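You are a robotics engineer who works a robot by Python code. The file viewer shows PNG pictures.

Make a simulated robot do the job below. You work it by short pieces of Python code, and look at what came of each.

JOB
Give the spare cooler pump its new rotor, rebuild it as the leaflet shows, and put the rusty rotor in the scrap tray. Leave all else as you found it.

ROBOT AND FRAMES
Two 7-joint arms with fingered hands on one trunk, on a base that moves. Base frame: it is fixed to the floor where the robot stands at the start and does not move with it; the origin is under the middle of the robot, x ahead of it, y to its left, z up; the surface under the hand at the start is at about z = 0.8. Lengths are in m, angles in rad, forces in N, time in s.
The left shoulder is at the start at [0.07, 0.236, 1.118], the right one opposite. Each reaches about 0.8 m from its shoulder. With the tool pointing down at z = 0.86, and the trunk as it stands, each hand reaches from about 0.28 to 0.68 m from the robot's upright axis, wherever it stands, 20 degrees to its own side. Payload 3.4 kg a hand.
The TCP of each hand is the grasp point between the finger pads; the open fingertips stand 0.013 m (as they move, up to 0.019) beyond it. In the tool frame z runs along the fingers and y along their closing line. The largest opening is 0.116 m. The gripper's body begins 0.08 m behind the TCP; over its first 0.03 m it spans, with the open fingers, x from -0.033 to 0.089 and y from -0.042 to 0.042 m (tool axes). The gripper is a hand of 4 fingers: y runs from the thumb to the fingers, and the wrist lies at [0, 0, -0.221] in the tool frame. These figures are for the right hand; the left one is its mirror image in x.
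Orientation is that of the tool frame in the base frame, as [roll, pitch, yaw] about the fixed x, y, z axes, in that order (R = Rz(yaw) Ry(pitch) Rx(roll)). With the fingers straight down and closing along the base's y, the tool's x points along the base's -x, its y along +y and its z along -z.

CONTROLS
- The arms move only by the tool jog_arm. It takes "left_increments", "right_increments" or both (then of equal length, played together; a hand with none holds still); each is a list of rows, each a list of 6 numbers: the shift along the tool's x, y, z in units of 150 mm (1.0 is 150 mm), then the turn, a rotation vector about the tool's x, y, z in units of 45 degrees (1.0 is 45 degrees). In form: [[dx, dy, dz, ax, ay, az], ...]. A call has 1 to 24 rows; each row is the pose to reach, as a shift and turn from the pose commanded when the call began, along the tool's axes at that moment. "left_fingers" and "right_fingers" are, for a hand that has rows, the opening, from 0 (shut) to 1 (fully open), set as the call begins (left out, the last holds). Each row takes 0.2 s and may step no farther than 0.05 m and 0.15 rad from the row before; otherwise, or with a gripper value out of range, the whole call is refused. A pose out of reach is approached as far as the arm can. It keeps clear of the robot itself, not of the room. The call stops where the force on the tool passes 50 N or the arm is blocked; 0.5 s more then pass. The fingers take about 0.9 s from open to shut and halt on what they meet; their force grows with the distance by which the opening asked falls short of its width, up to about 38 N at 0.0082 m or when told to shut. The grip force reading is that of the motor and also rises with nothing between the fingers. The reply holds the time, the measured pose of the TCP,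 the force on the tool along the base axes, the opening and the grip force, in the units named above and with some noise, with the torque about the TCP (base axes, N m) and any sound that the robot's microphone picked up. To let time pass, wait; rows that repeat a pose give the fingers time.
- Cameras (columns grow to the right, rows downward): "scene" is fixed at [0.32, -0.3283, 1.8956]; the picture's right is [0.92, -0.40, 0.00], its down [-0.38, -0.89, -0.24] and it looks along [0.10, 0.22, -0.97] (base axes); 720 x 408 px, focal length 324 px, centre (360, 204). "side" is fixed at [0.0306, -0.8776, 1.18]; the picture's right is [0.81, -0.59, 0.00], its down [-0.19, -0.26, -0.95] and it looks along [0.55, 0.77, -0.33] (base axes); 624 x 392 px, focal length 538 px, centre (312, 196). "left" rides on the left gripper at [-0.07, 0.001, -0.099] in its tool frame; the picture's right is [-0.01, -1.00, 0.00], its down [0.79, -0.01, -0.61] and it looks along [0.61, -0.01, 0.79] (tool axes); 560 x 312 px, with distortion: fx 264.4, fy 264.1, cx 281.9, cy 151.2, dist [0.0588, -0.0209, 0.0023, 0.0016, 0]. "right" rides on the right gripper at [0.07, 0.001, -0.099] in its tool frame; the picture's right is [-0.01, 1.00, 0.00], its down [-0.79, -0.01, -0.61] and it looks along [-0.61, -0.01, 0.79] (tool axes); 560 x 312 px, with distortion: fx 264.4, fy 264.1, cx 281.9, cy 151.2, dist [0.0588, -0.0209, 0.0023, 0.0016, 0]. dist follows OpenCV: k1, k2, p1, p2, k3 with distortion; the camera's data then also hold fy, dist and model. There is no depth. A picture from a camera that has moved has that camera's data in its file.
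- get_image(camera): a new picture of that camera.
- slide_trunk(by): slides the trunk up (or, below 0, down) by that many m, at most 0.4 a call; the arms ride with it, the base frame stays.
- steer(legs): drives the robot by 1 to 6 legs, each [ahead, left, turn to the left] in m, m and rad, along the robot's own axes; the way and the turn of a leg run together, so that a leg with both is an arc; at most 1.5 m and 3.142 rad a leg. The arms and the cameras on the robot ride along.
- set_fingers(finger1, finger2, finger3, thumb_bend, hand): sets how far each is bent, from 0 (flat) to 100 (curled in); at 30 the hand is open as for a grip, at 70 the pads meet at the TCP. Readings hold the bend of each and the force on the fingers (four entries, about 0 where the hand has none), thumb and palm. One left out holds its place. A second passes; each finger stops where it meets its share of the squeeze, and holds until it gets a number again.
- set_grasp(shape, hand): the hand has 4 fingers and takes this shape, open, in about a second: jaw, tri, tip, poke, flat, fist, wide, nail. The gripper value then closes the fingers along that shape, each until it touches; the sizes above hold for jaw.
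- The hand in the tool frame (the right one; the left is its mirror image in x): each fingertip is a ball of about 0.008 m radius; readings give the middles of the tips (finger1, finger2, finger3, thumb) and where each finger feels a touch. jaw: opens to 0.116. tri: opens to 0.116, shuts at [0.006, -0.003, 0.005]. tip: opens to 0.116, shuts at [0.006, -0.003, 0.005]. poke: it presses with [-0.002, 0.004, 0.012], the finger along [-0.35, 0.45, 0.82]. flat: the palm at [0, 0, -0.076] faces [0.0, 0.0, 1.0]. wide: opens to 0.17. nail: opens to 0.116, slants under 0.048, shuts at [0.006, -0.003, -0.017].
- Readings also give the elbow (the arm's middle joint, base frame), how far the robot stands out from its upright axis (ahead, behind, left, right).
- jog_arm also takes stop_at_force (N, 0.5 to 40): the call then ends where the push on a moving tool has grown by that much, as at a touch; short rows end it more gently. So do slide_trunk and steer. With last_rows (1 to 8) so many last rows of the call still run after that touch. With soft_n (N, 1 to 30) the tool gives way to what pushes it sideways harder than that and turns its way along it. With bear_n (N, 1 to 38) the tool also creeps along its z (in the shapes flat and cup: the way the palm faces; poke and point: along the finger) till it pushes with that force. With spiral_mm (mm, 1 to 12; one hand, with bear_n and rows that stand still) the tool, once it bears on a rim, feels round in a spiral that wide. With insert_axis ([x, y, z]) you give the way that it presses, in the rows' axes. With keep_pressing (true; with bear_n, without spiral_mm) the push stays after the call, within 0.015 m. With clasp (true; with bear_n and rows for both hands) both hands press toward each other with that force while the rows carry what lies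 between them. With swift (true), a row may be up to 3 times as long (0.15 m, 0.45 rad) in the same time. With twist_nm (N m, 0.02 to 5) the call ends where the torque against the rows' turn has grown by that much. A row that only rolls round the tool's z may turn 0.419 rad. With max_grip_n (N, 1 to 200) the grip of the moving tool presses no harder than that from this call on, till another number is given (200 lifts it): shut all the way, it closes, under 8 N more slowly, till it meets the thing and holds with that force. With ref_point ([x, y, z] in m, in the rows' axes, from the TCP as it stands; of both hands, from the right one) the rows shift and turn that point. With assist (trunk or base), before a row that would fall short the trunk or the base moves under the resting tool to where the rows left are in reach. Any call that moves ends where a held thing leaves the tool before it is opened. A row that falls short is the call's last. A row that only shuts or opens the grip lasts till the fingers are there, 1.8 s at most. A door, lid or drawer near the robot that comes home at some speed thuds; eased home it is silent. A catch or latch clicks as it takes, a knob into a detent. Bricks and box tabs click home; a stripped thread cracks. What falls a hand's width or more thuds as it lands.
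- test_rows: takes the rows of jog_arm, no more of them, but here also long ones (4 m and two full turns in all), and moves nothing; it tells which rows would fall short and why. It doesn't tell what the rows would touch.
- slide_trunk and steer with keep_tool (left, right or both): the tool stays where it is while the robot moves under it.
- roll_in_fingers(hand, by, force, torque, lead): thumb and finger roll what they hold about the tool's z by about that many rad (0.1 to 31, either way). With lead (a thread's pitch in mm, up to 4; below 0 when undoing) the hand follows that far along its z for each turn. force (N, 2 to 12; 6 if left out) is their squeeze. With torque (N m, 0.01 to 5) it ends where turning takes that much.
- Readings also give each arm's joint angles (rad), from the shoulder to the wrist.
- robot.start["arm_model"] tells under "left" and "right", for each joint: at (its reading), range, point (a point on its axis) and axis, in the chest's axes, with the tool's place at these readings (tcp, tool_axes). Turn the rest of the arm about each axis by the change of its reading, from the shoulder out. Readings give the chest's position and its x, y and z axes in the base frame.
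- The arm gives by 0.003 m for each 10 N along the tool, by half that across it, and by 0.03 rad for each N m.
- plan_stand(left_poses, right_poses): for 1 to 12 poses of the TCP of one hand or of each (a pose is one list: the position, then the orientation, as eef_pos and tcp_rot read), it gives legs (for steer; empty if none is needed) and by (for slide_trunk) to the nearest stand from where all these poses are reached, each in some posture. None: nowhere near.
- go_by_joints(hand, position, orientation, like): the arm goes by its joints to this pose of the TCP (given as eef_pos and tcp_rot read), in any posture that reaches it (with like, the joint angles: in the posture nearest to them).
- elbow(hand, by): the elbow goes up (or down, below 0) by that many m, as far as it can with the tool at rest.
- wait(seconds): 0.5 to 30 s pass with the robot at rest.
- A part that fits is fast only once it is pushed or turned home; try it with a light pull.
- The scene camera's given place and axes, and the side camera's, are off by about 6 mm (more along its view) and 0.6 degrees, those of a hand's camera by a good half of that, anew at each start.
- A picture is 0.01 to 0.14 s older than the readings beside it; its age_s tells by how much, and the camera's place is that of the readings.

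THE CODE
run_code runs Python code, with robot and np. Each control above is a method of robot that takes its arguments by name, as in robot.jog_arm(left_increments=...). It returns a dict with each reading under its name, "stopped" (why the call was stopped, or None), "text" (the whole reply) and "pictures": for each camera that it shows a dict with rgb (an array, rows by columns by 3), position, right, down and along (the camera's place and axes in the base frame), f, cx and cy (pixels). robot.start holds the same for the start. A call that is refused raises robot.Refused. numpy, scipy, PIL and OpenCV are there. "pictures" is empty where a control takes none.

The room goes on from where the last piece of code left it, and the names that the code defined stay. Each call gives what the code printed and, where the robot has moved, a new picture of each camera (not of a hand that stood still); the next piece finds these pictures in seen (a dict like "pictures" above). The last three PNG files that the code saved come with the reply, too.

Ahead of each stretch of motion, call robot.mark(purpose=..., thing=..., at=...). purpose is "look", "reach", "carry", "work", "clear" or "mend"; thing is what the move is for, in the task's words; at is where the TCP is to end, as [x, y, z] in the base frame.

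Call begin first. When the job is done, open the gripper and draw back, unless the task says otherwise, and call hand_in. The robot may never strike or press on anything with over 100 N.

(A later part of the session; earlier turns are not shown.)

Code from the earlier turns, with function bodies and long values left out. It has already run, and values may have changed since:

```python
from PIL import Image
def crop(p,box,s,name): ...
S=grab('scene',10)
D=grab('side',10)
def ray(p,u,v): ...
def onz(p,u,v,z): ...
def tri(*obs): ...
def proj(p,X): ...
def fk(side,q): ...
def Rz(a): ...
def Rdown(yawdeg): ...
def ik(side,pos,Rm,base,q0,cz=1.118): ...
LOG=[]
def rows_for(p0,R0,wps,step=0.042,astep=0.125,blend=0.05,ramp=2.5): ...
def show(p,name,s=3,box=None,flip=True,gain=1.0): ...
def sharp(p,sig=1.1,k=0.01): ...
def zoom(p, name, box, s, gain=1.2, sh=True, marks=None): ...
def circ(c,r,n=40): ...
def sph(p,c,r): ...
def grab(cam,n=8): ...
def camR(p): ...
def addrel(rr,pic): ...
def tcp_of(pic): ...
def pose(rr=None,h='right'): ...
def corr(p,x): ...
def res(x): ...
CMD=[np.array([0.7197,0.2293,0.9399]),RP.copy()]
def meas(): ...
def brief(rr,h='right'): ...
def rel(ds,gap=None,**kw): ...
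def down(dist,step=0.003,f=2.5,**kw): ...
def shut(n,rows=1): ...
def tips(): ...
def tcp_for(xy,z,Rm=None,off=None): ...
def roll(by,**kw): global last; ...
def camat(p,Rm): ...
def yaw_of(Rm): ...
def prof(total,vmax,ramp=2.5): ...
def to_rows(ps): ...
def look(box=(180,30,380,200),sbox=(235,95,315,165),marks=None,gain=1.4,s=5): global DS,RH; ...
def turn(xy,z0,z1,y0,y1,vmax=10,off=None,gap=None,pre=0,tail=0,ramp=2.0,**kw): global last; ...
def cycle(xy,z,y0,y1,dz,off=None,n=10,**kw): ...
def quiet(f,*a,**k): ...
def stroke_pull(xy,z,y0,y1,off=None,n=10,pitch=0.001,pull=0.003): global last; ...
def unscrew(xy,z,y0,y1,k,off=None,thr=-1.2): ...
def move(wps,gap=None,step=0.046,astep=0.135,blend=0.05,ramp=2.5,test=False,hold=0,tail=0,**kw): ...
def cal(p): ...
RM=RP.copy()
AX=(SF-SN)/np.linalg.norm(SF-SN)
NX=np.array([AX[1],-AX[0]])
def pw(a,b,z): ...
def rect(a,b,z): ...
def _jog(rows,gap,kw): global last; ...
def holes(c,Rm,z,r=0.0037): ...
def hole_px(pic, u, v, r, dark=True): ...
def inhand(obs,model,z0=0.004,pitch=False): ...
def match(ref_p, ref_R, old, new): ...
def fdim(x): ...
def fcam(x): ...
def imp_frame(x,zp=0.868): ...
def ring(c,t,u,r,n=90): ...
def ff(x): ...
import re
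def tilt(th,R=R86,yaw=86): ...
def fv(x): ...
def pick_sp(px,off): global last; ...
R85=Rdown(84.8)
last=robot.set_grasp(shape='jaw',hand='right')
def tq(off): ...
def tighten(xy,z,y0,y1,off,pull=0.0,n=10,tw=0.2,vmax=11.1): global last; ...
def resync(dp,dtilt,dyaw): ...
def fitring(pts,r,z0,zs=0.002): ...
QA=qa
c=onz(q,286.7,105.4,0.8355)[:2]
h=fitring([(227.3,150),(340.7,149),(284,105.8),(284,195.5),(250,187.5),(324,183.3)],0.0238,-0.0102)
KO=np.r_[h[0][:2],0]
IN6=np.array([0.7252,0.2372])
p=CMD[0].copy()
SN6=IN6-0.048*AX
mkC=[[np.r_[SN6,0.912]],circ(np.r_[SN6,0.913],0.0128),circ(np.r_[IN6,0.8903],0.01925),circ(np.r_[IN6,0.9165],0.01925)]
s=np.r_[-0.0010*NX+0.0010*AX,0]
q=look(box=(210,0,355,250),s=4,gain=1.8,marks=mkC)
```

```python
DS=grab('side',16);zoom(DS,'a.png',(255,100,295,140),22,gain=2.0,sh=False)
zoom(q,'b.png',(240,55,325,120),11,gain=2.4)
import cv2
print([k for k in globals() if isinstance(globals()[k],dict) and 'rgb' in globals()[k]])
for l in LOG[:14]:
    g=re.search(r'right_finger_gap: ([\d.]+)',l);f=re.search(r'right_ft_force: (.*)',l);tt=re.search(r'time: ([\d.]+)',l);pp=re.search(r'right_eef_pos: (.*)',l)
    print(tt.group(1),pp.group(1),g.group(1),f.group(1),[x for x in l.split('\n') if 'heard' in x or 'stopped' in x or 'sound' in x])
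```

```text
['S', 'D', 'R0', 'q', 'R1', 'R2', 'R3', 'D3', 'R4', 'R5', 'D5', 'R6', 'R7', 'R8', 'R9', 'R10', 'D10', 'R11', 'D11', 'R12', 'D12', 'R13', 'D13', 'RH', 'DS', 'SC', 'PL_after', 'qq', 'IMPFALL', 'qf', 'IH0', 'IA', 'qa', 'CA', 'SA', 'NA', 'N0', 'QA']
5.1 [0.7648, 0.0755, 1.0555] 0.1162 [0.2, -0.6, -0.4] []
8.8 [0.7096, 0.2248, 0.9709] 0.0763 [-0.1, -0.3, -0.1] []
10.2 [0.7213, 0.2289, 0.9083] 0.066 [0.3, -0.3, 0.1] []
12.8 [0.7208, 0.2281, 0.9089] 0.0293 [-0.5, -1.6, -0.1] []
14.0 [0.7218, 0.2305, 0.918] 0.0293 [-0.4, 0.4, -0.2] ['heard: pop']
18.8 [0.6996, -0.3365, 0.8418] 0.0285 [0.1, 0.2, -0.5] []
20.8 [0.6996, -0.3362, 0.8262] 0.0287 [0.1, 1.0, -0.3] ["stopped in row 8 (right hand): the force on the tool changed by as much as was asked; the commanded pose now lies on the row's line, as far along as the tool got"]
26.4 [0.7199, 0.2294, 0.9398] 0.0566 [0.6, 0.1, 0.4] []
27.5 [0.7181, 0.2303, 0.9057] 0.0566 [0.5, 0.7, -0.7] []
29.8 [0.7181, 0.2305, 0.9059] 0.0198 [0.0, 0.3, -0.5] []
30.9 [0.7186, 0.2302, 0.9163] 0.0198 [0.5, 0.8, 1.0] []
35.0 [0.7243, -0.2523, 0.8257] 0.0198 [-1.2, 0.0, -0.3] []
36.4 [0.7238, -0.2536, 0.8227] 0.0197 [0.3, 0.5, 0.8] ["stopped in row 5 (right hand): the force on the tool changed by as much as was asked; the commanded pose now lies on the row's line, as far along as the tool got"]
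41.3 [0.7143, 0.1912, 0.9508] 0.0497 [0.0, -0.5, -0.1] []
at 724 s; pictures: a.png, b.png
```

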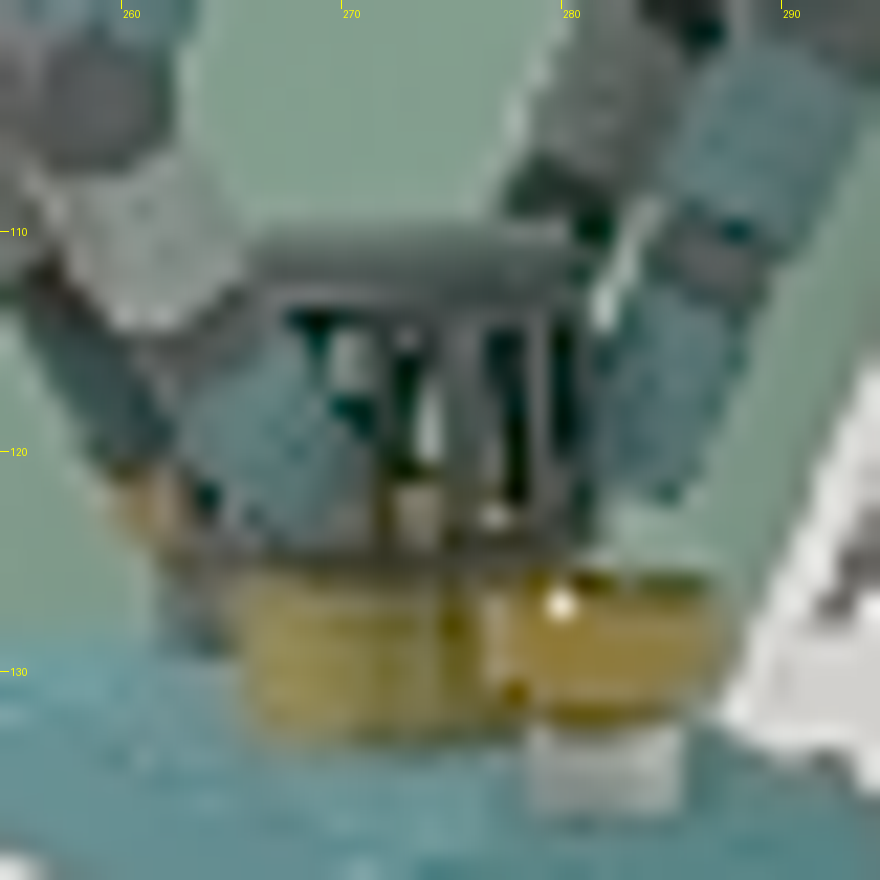

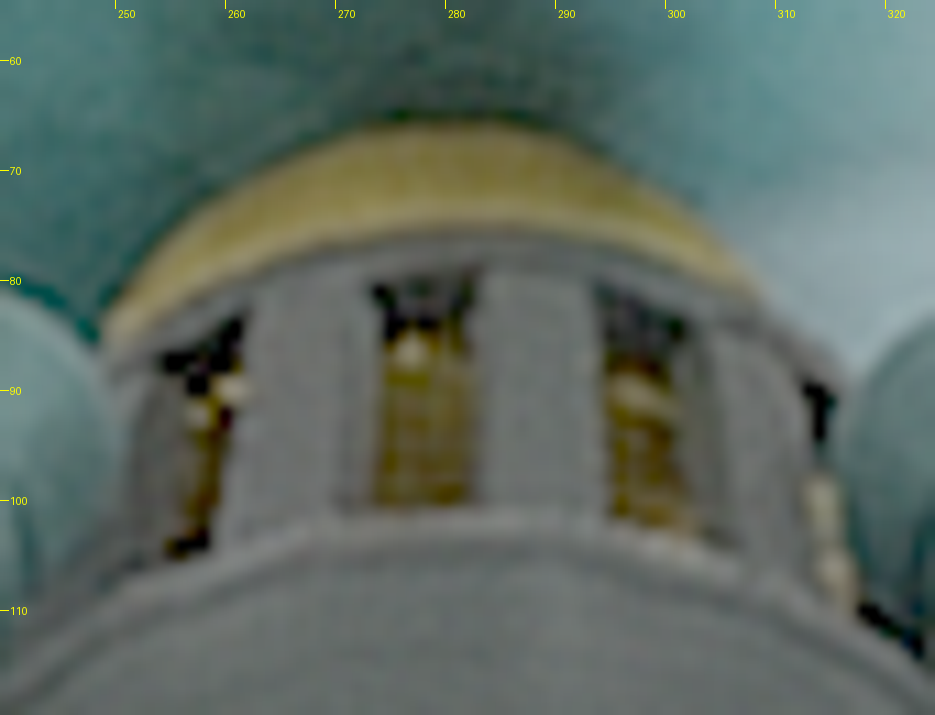

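```python
s=np.array([0.0005,-0.0009,0])
rel([s+[0,0,0.0002]]+[s+[0,0,-0.002*(i+1)] for i in range(11)],stop_at_force=6)
print([l for l in last['text'].split('\n') if 'heard' in l or 'sound' in l])
q=look(box=(210,0,355,250),s=4,gain=1.8,marks=mkC);print(tips())
```

```text
t 727.5 | p [0.7268 0.2368 0.9085] cmd [0.7266 0.2376 0.9077] yaw 85.2 tilt [ 0.33 -0.11] F [0.1, -0.9, 2.8] T [-0.02, 0.04, -0.01] gap 0.0295 grip 16.2 ff [19.1, 19.4, 15.6, 0.1, 18.7, 0.0]
   > right_touch: [[0.016, 0.0188, 0.0042], [-0.0159, 0.0193, 0.0046], [-0.0158, -0.0176, 0.0036], [0.0171, -0.0164, 0.0041]]
   > heard: snap
['heard: snap']
[[ 0.0196  0.0237  0.004 ]
 [-0.0188  0.0224  0.0039]
 [-0.0187 -0.022   0.0039]
 [ 0.0194 -0.0214  0.0044]]
at 727 s; pictures: scene, right, side, a.png, b.png
```

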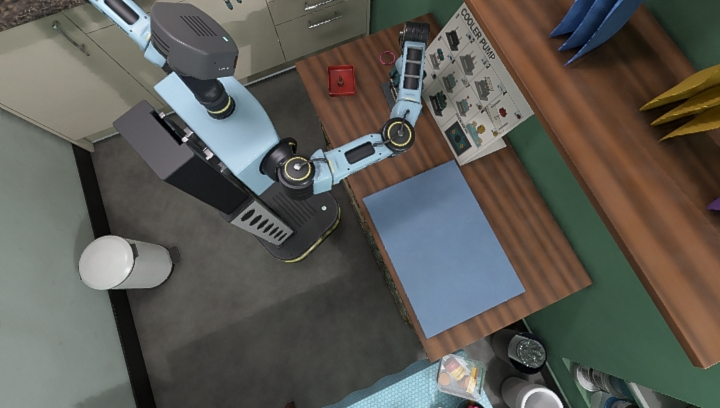

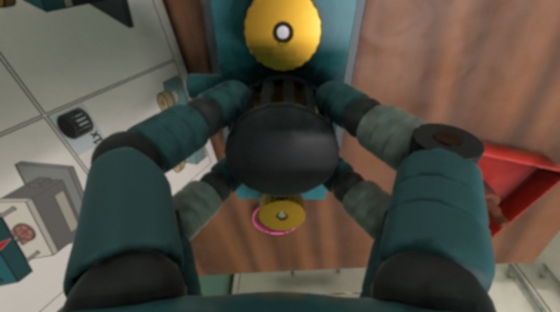

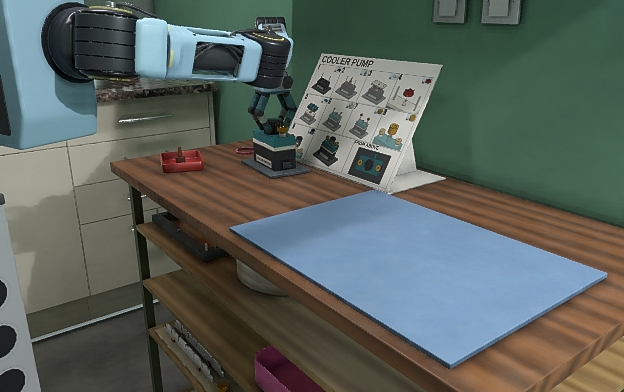

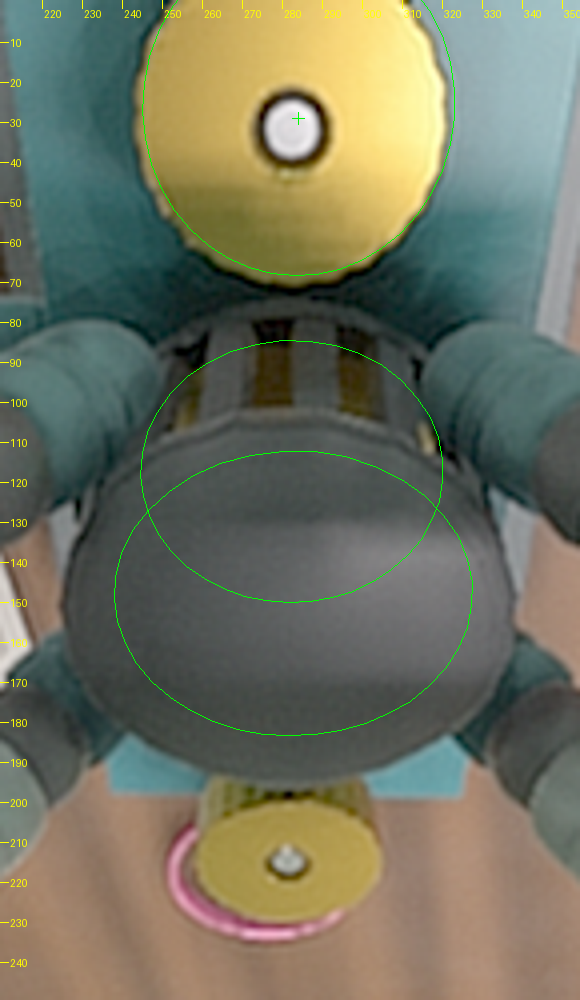

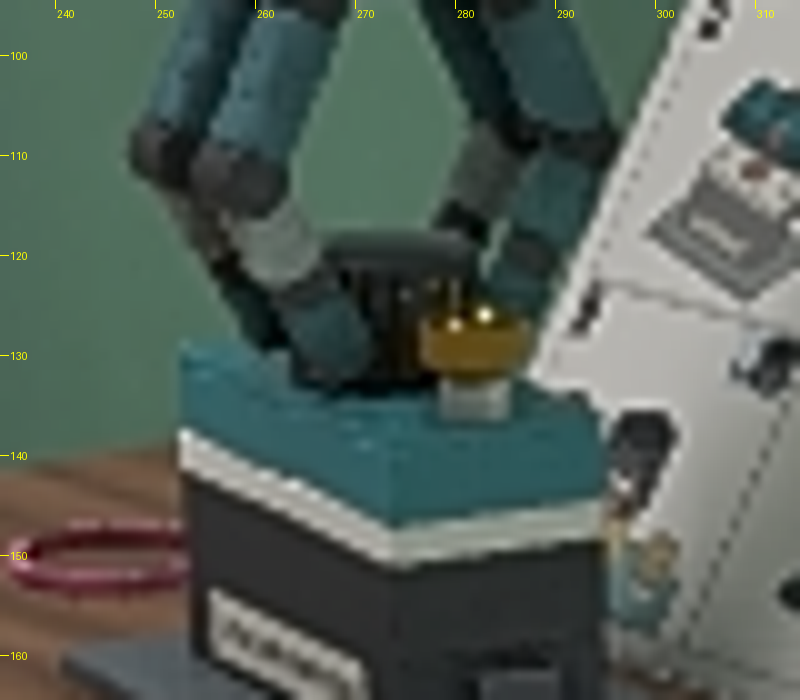

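```python
robot.mark(purpose='work',thing='black cage',at=(CMD[0]+[0,0,0.0024]).round(4).tolist())
rel([(0,0,0.0012)]+[(0,0,0.0024)]*4)
```

```text
t 729.1 | p [0.7268 0.2369 0.9095] cmd [0.7266 0.2376 0.9101] yaw 85.2 tilt [ 0.27 -0.2 ] F [-1.8, -1.3, -0.8] T [-0.04, 0.01, -0.03] gap 0.0295 grip 16.4 ff [19.8, 19.3, 14.9, 0.0, 17.9, 0.0]
   > right_mean force: [-1.1, -1.06, -0.81]
   > right_touch: [[0.0162, 0.0191, 0.0045], [-0.0154, 0.0183, 0.0041], [-0.0155, -0.019, 0.0038], [0.0179, -0.0163, 0.0035]]
at 729 s; pictures: scene, side
```

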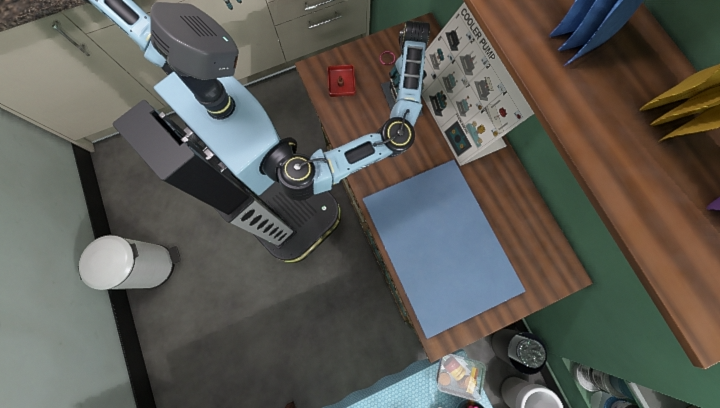

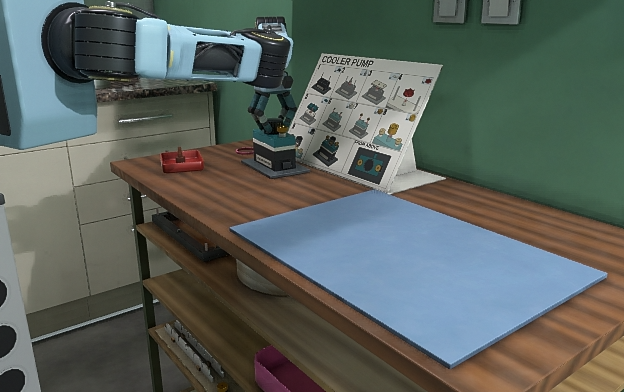

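```python
rel([(0,0,0.0011)]*4)
print([l for l in last['text'].split('\n') if 'heard' in l])
```

```text
t 730.5 | p [0.7268 0.237  0.9097] cmd [0.7266 0.2376 0.9112] yaw 85.2 tilt [ 0.27 -0.2 ] F [-2.4, -1.6, -3.1] T [-0.04, 0.04, 0.02] gap 0.0295 grip 16.6 ff [19.8, 19.5, 14.4, 0.0, 17.7, 0.1]
   > right_mean force: [-2.2, -1.21, -3.39]
   > right_touch: [[0.0159, 0.019, 0.0036], [-0.0156, 0.0198, 0.0031], [-0.0162, -0.0178, 0.0038], [0.0169, -0.0154, 0.0035]]
[]
at 730 s; pictures: scene, side
```

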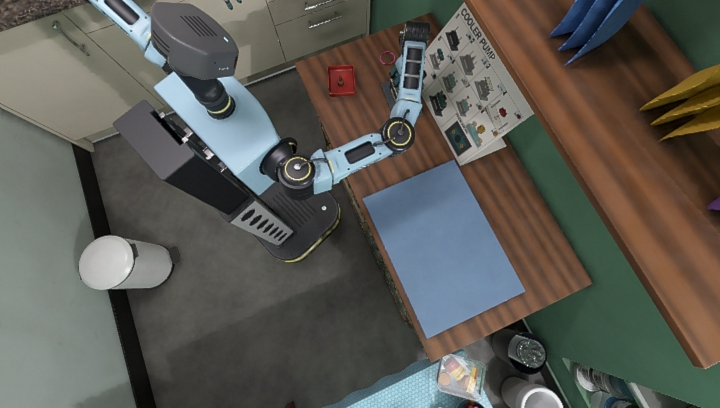

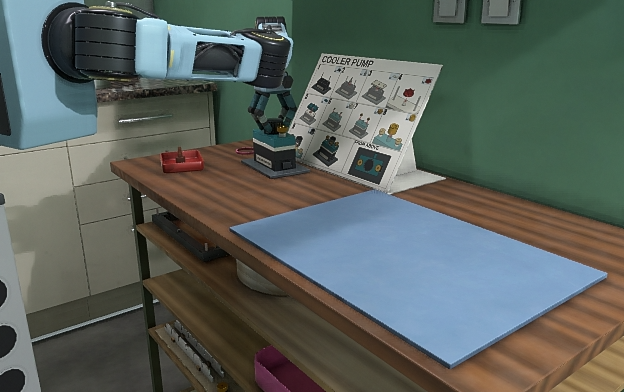

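```python
robot.mark(purpose='clear',thing='black cage',at=[0.60,0.02,1.0])
rel([(0,0,-0.0015),(0,0,-0.0015),(0,0,0.005),(0,0,0.025),(0,0,0.05)],gap=0.066)
print([l for l in last['text'].split('\n') if 'heard' in l])
FA=grab('right',5)
move([(np.array([0.69,0.17,0.985]),Rdown(80)),(np.array([0.60,0.0,1.0]),Rdown(60))],gap=0.116)
DS=grab('side',12);SC=grab('scene',8)
def pair(p1,p2,box,s,name,gain=1.4):
    zoom(p1,'/tmp/t.png',box,s,gain=gain,sh=False);a=Image.open('/tmp/t.png').copy();zoom(p2,'/tmp/t.png',box,s,gain=gain,sh=False);b=Image.open('/tmp/t.png').copy()
    W=Image.new('RGB',(a.width*2,a.height));W.paste(a,(0,0));W.paste(b,(a.width,0));W.save(name)
pair(D,DS,(232,108,315,182),9,'a.png')
pair(S,SC,(315,40,440,130),6,'b.png')
zoom(FA,'c.png',(170,0,390,230),4,gain=1.6)
```

```text
t 732.1 | p [0.7276 0.2383 0.9616] cmd [0.7266 0.2376 0.9612] yaw 85.2 tilt [ 0.27 -0.19] F [-0.3, 0.3, 0.4] T [0.01, 0.01, 0.02] gap 0.0661 grip 0.0 ff [0.0, 0.0, 0.1, 0.1, 0.0, 0.1]
[]
t 734.9 | p [0.6017 0.0003 0.9997] cmd [0.6 0.  1. ] yaw 60.2 tilt [ 0.09 -0.18] F [-0.2, 0.9, -0.5] T [0.03, 0.02, 0.01] gap 0.1159 grip 0.0 ff [0.1, 0.0, 0.0, 0.1, 0.0, 0.0]
at 735 s; pictures: scene, right, side, t.png, b.png, c.png
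```

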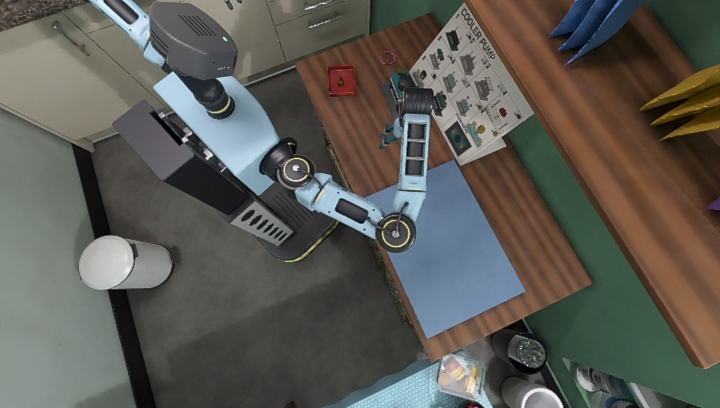

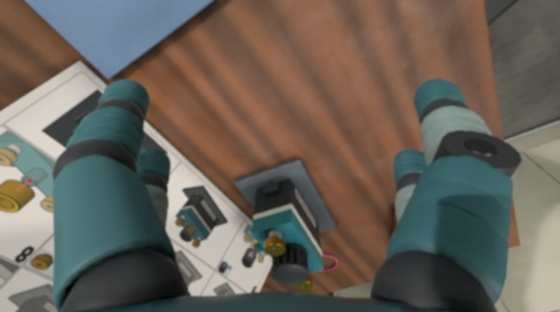

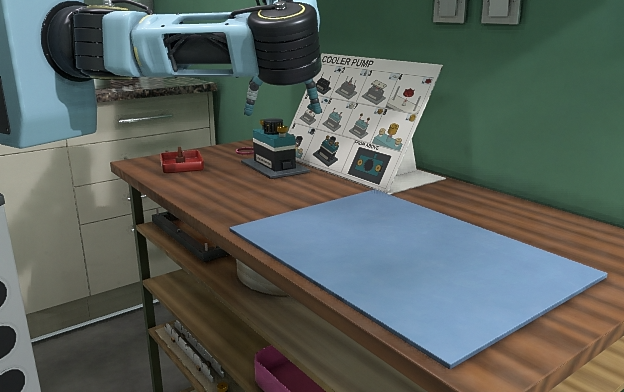

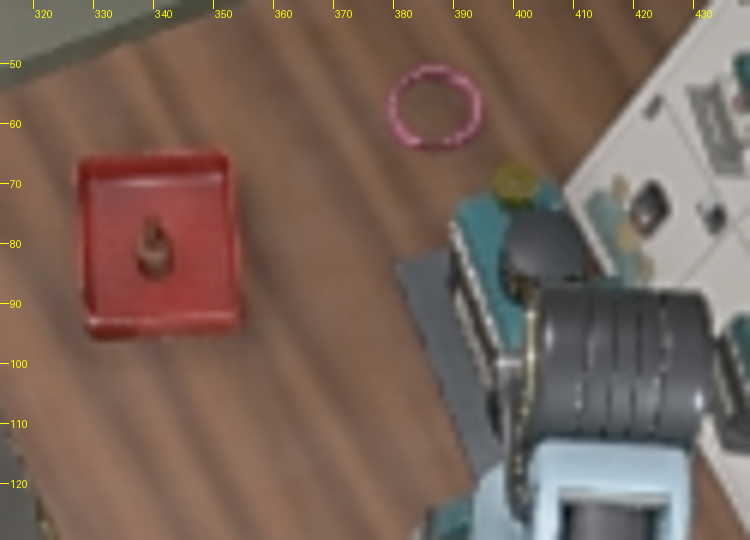

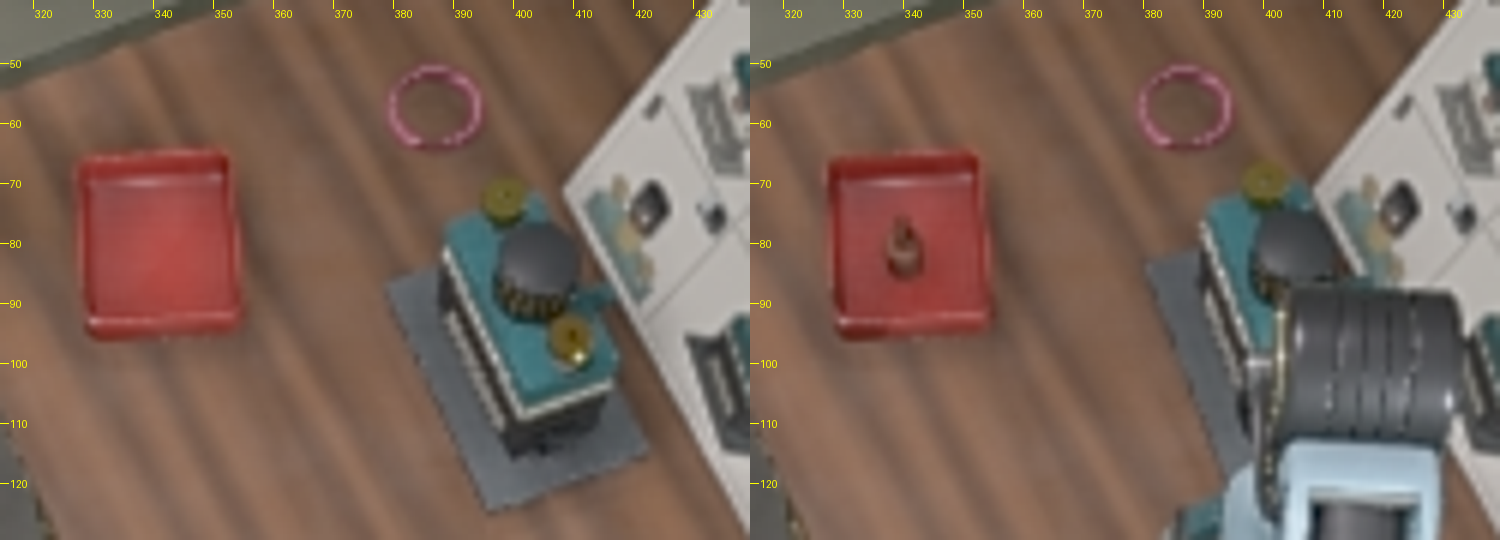

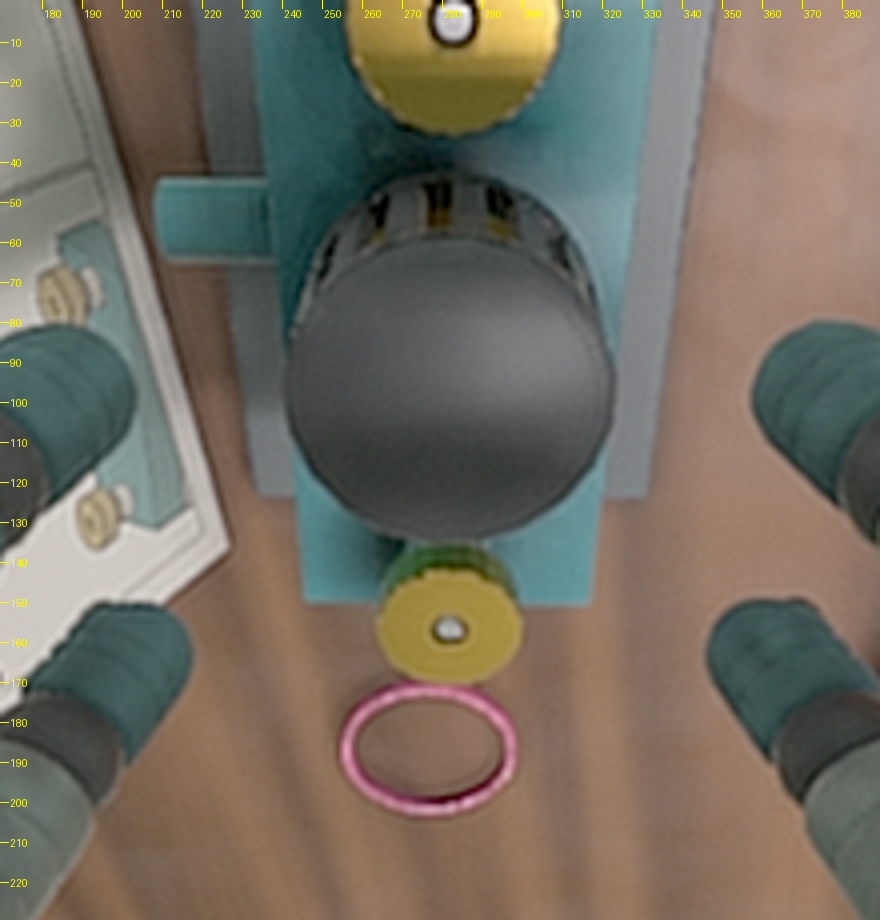

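```python
pair(D,DS,(232,108,315,182),9,'b.png')
pair(D,DS,(0,0,624,392),1.3,'c.png',gain=1.1)
pair(S,SC,(0,0,720,408),1.1,'a.png',gain=1.1)
```

```text
at 735 s; pictures: c.png, t.png, a.png
```

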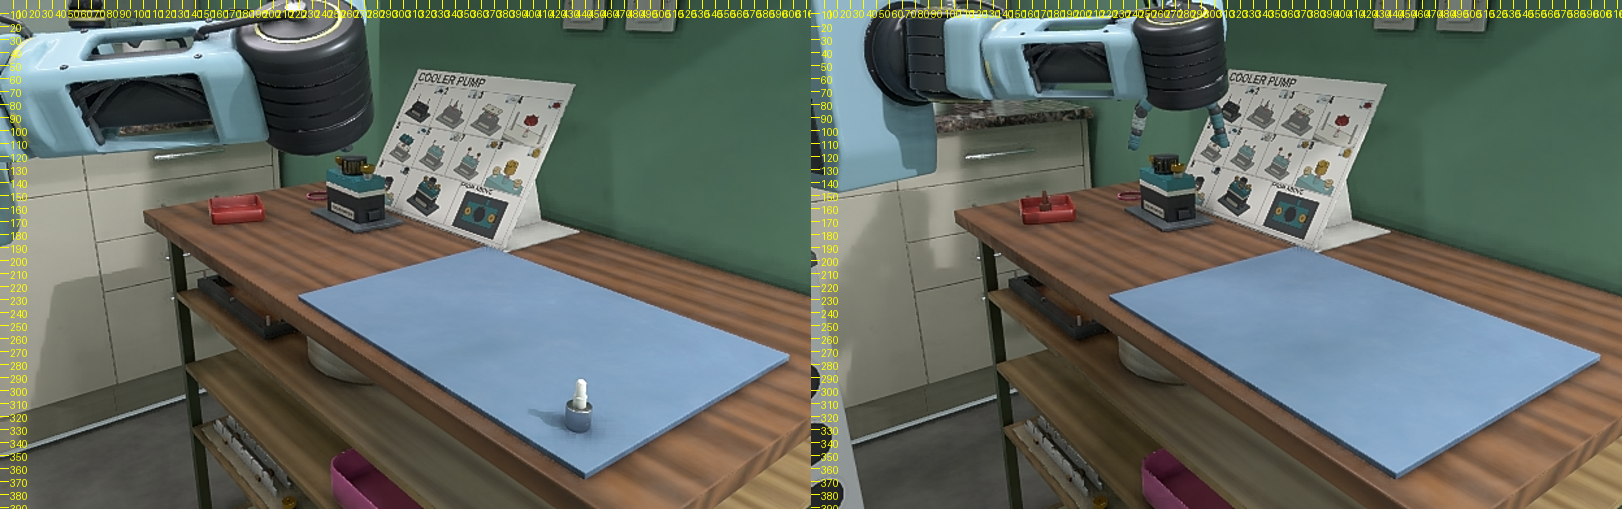

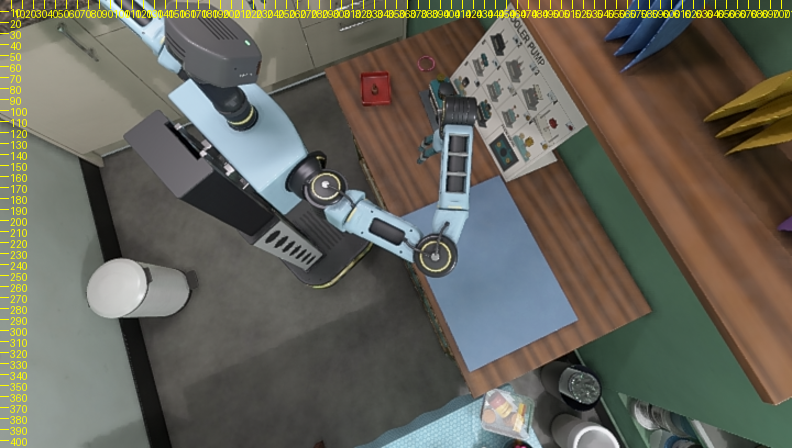

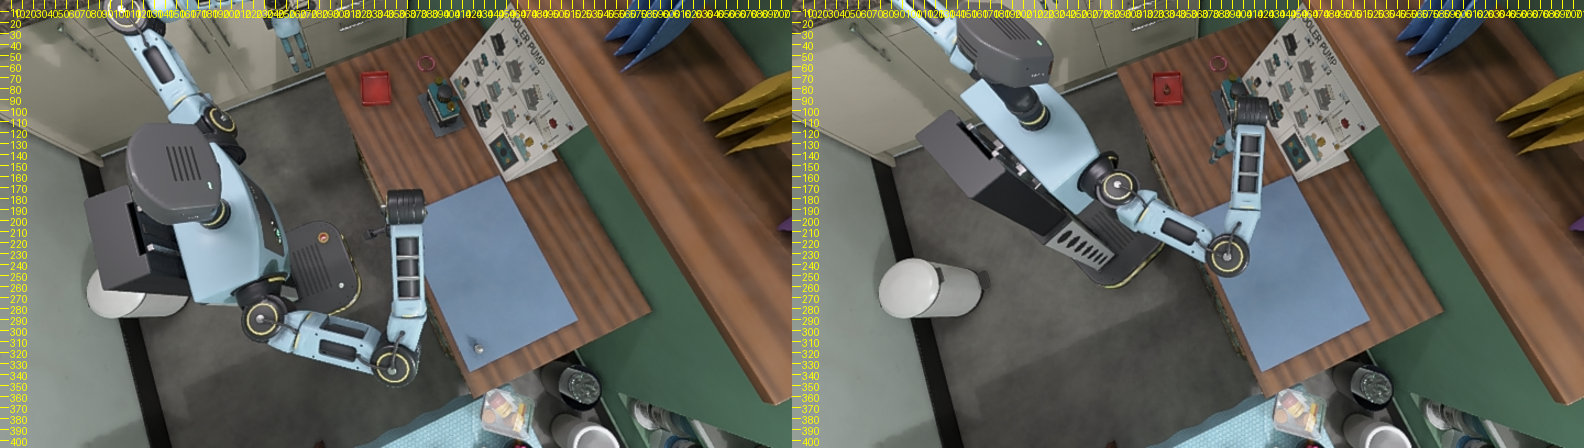

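View /tmp/t.png

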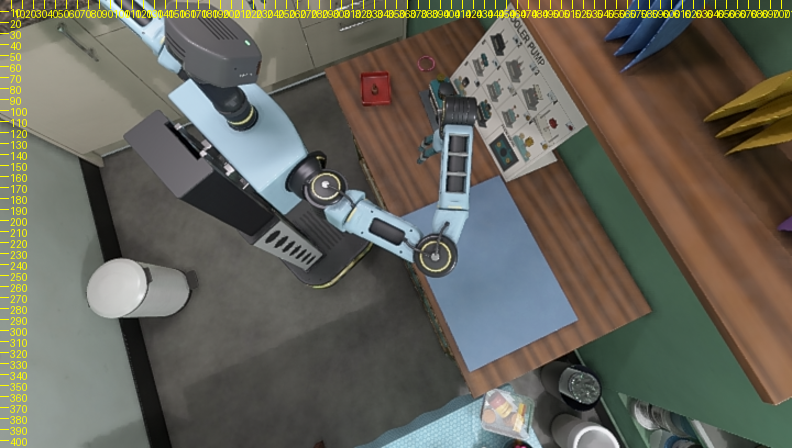

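```python
pair(D,DS,(232,108,315,182),9,'b.png')
```

```text
at 735 s; pictures: t.png, b.png
```

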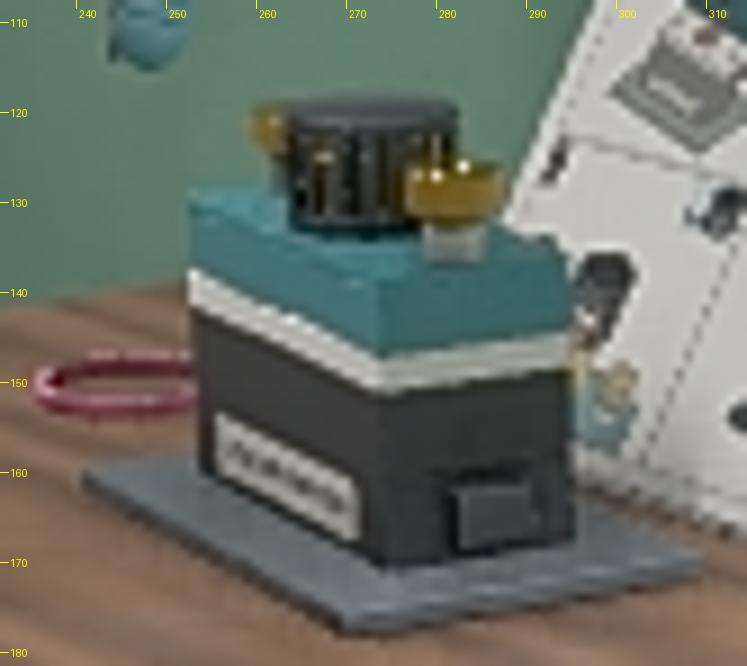

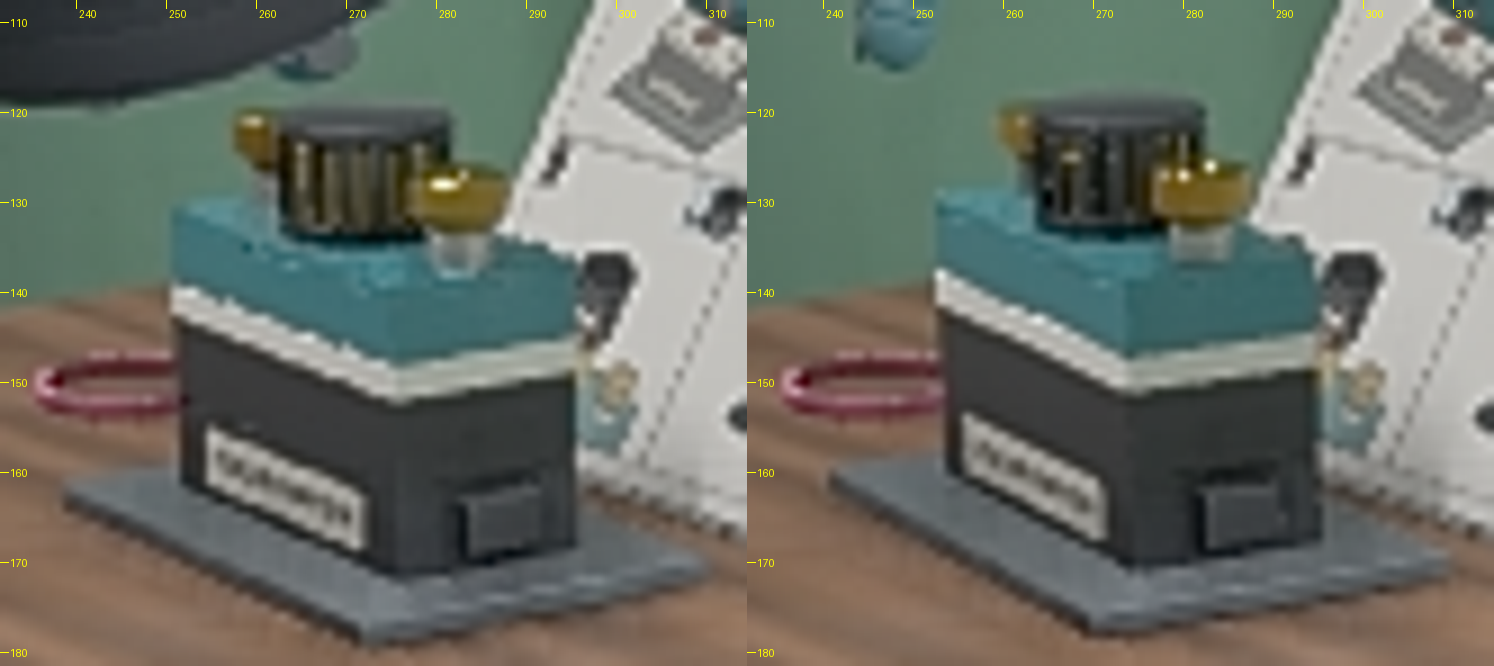

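Request:
hand_in()

```text
Handed in.
```

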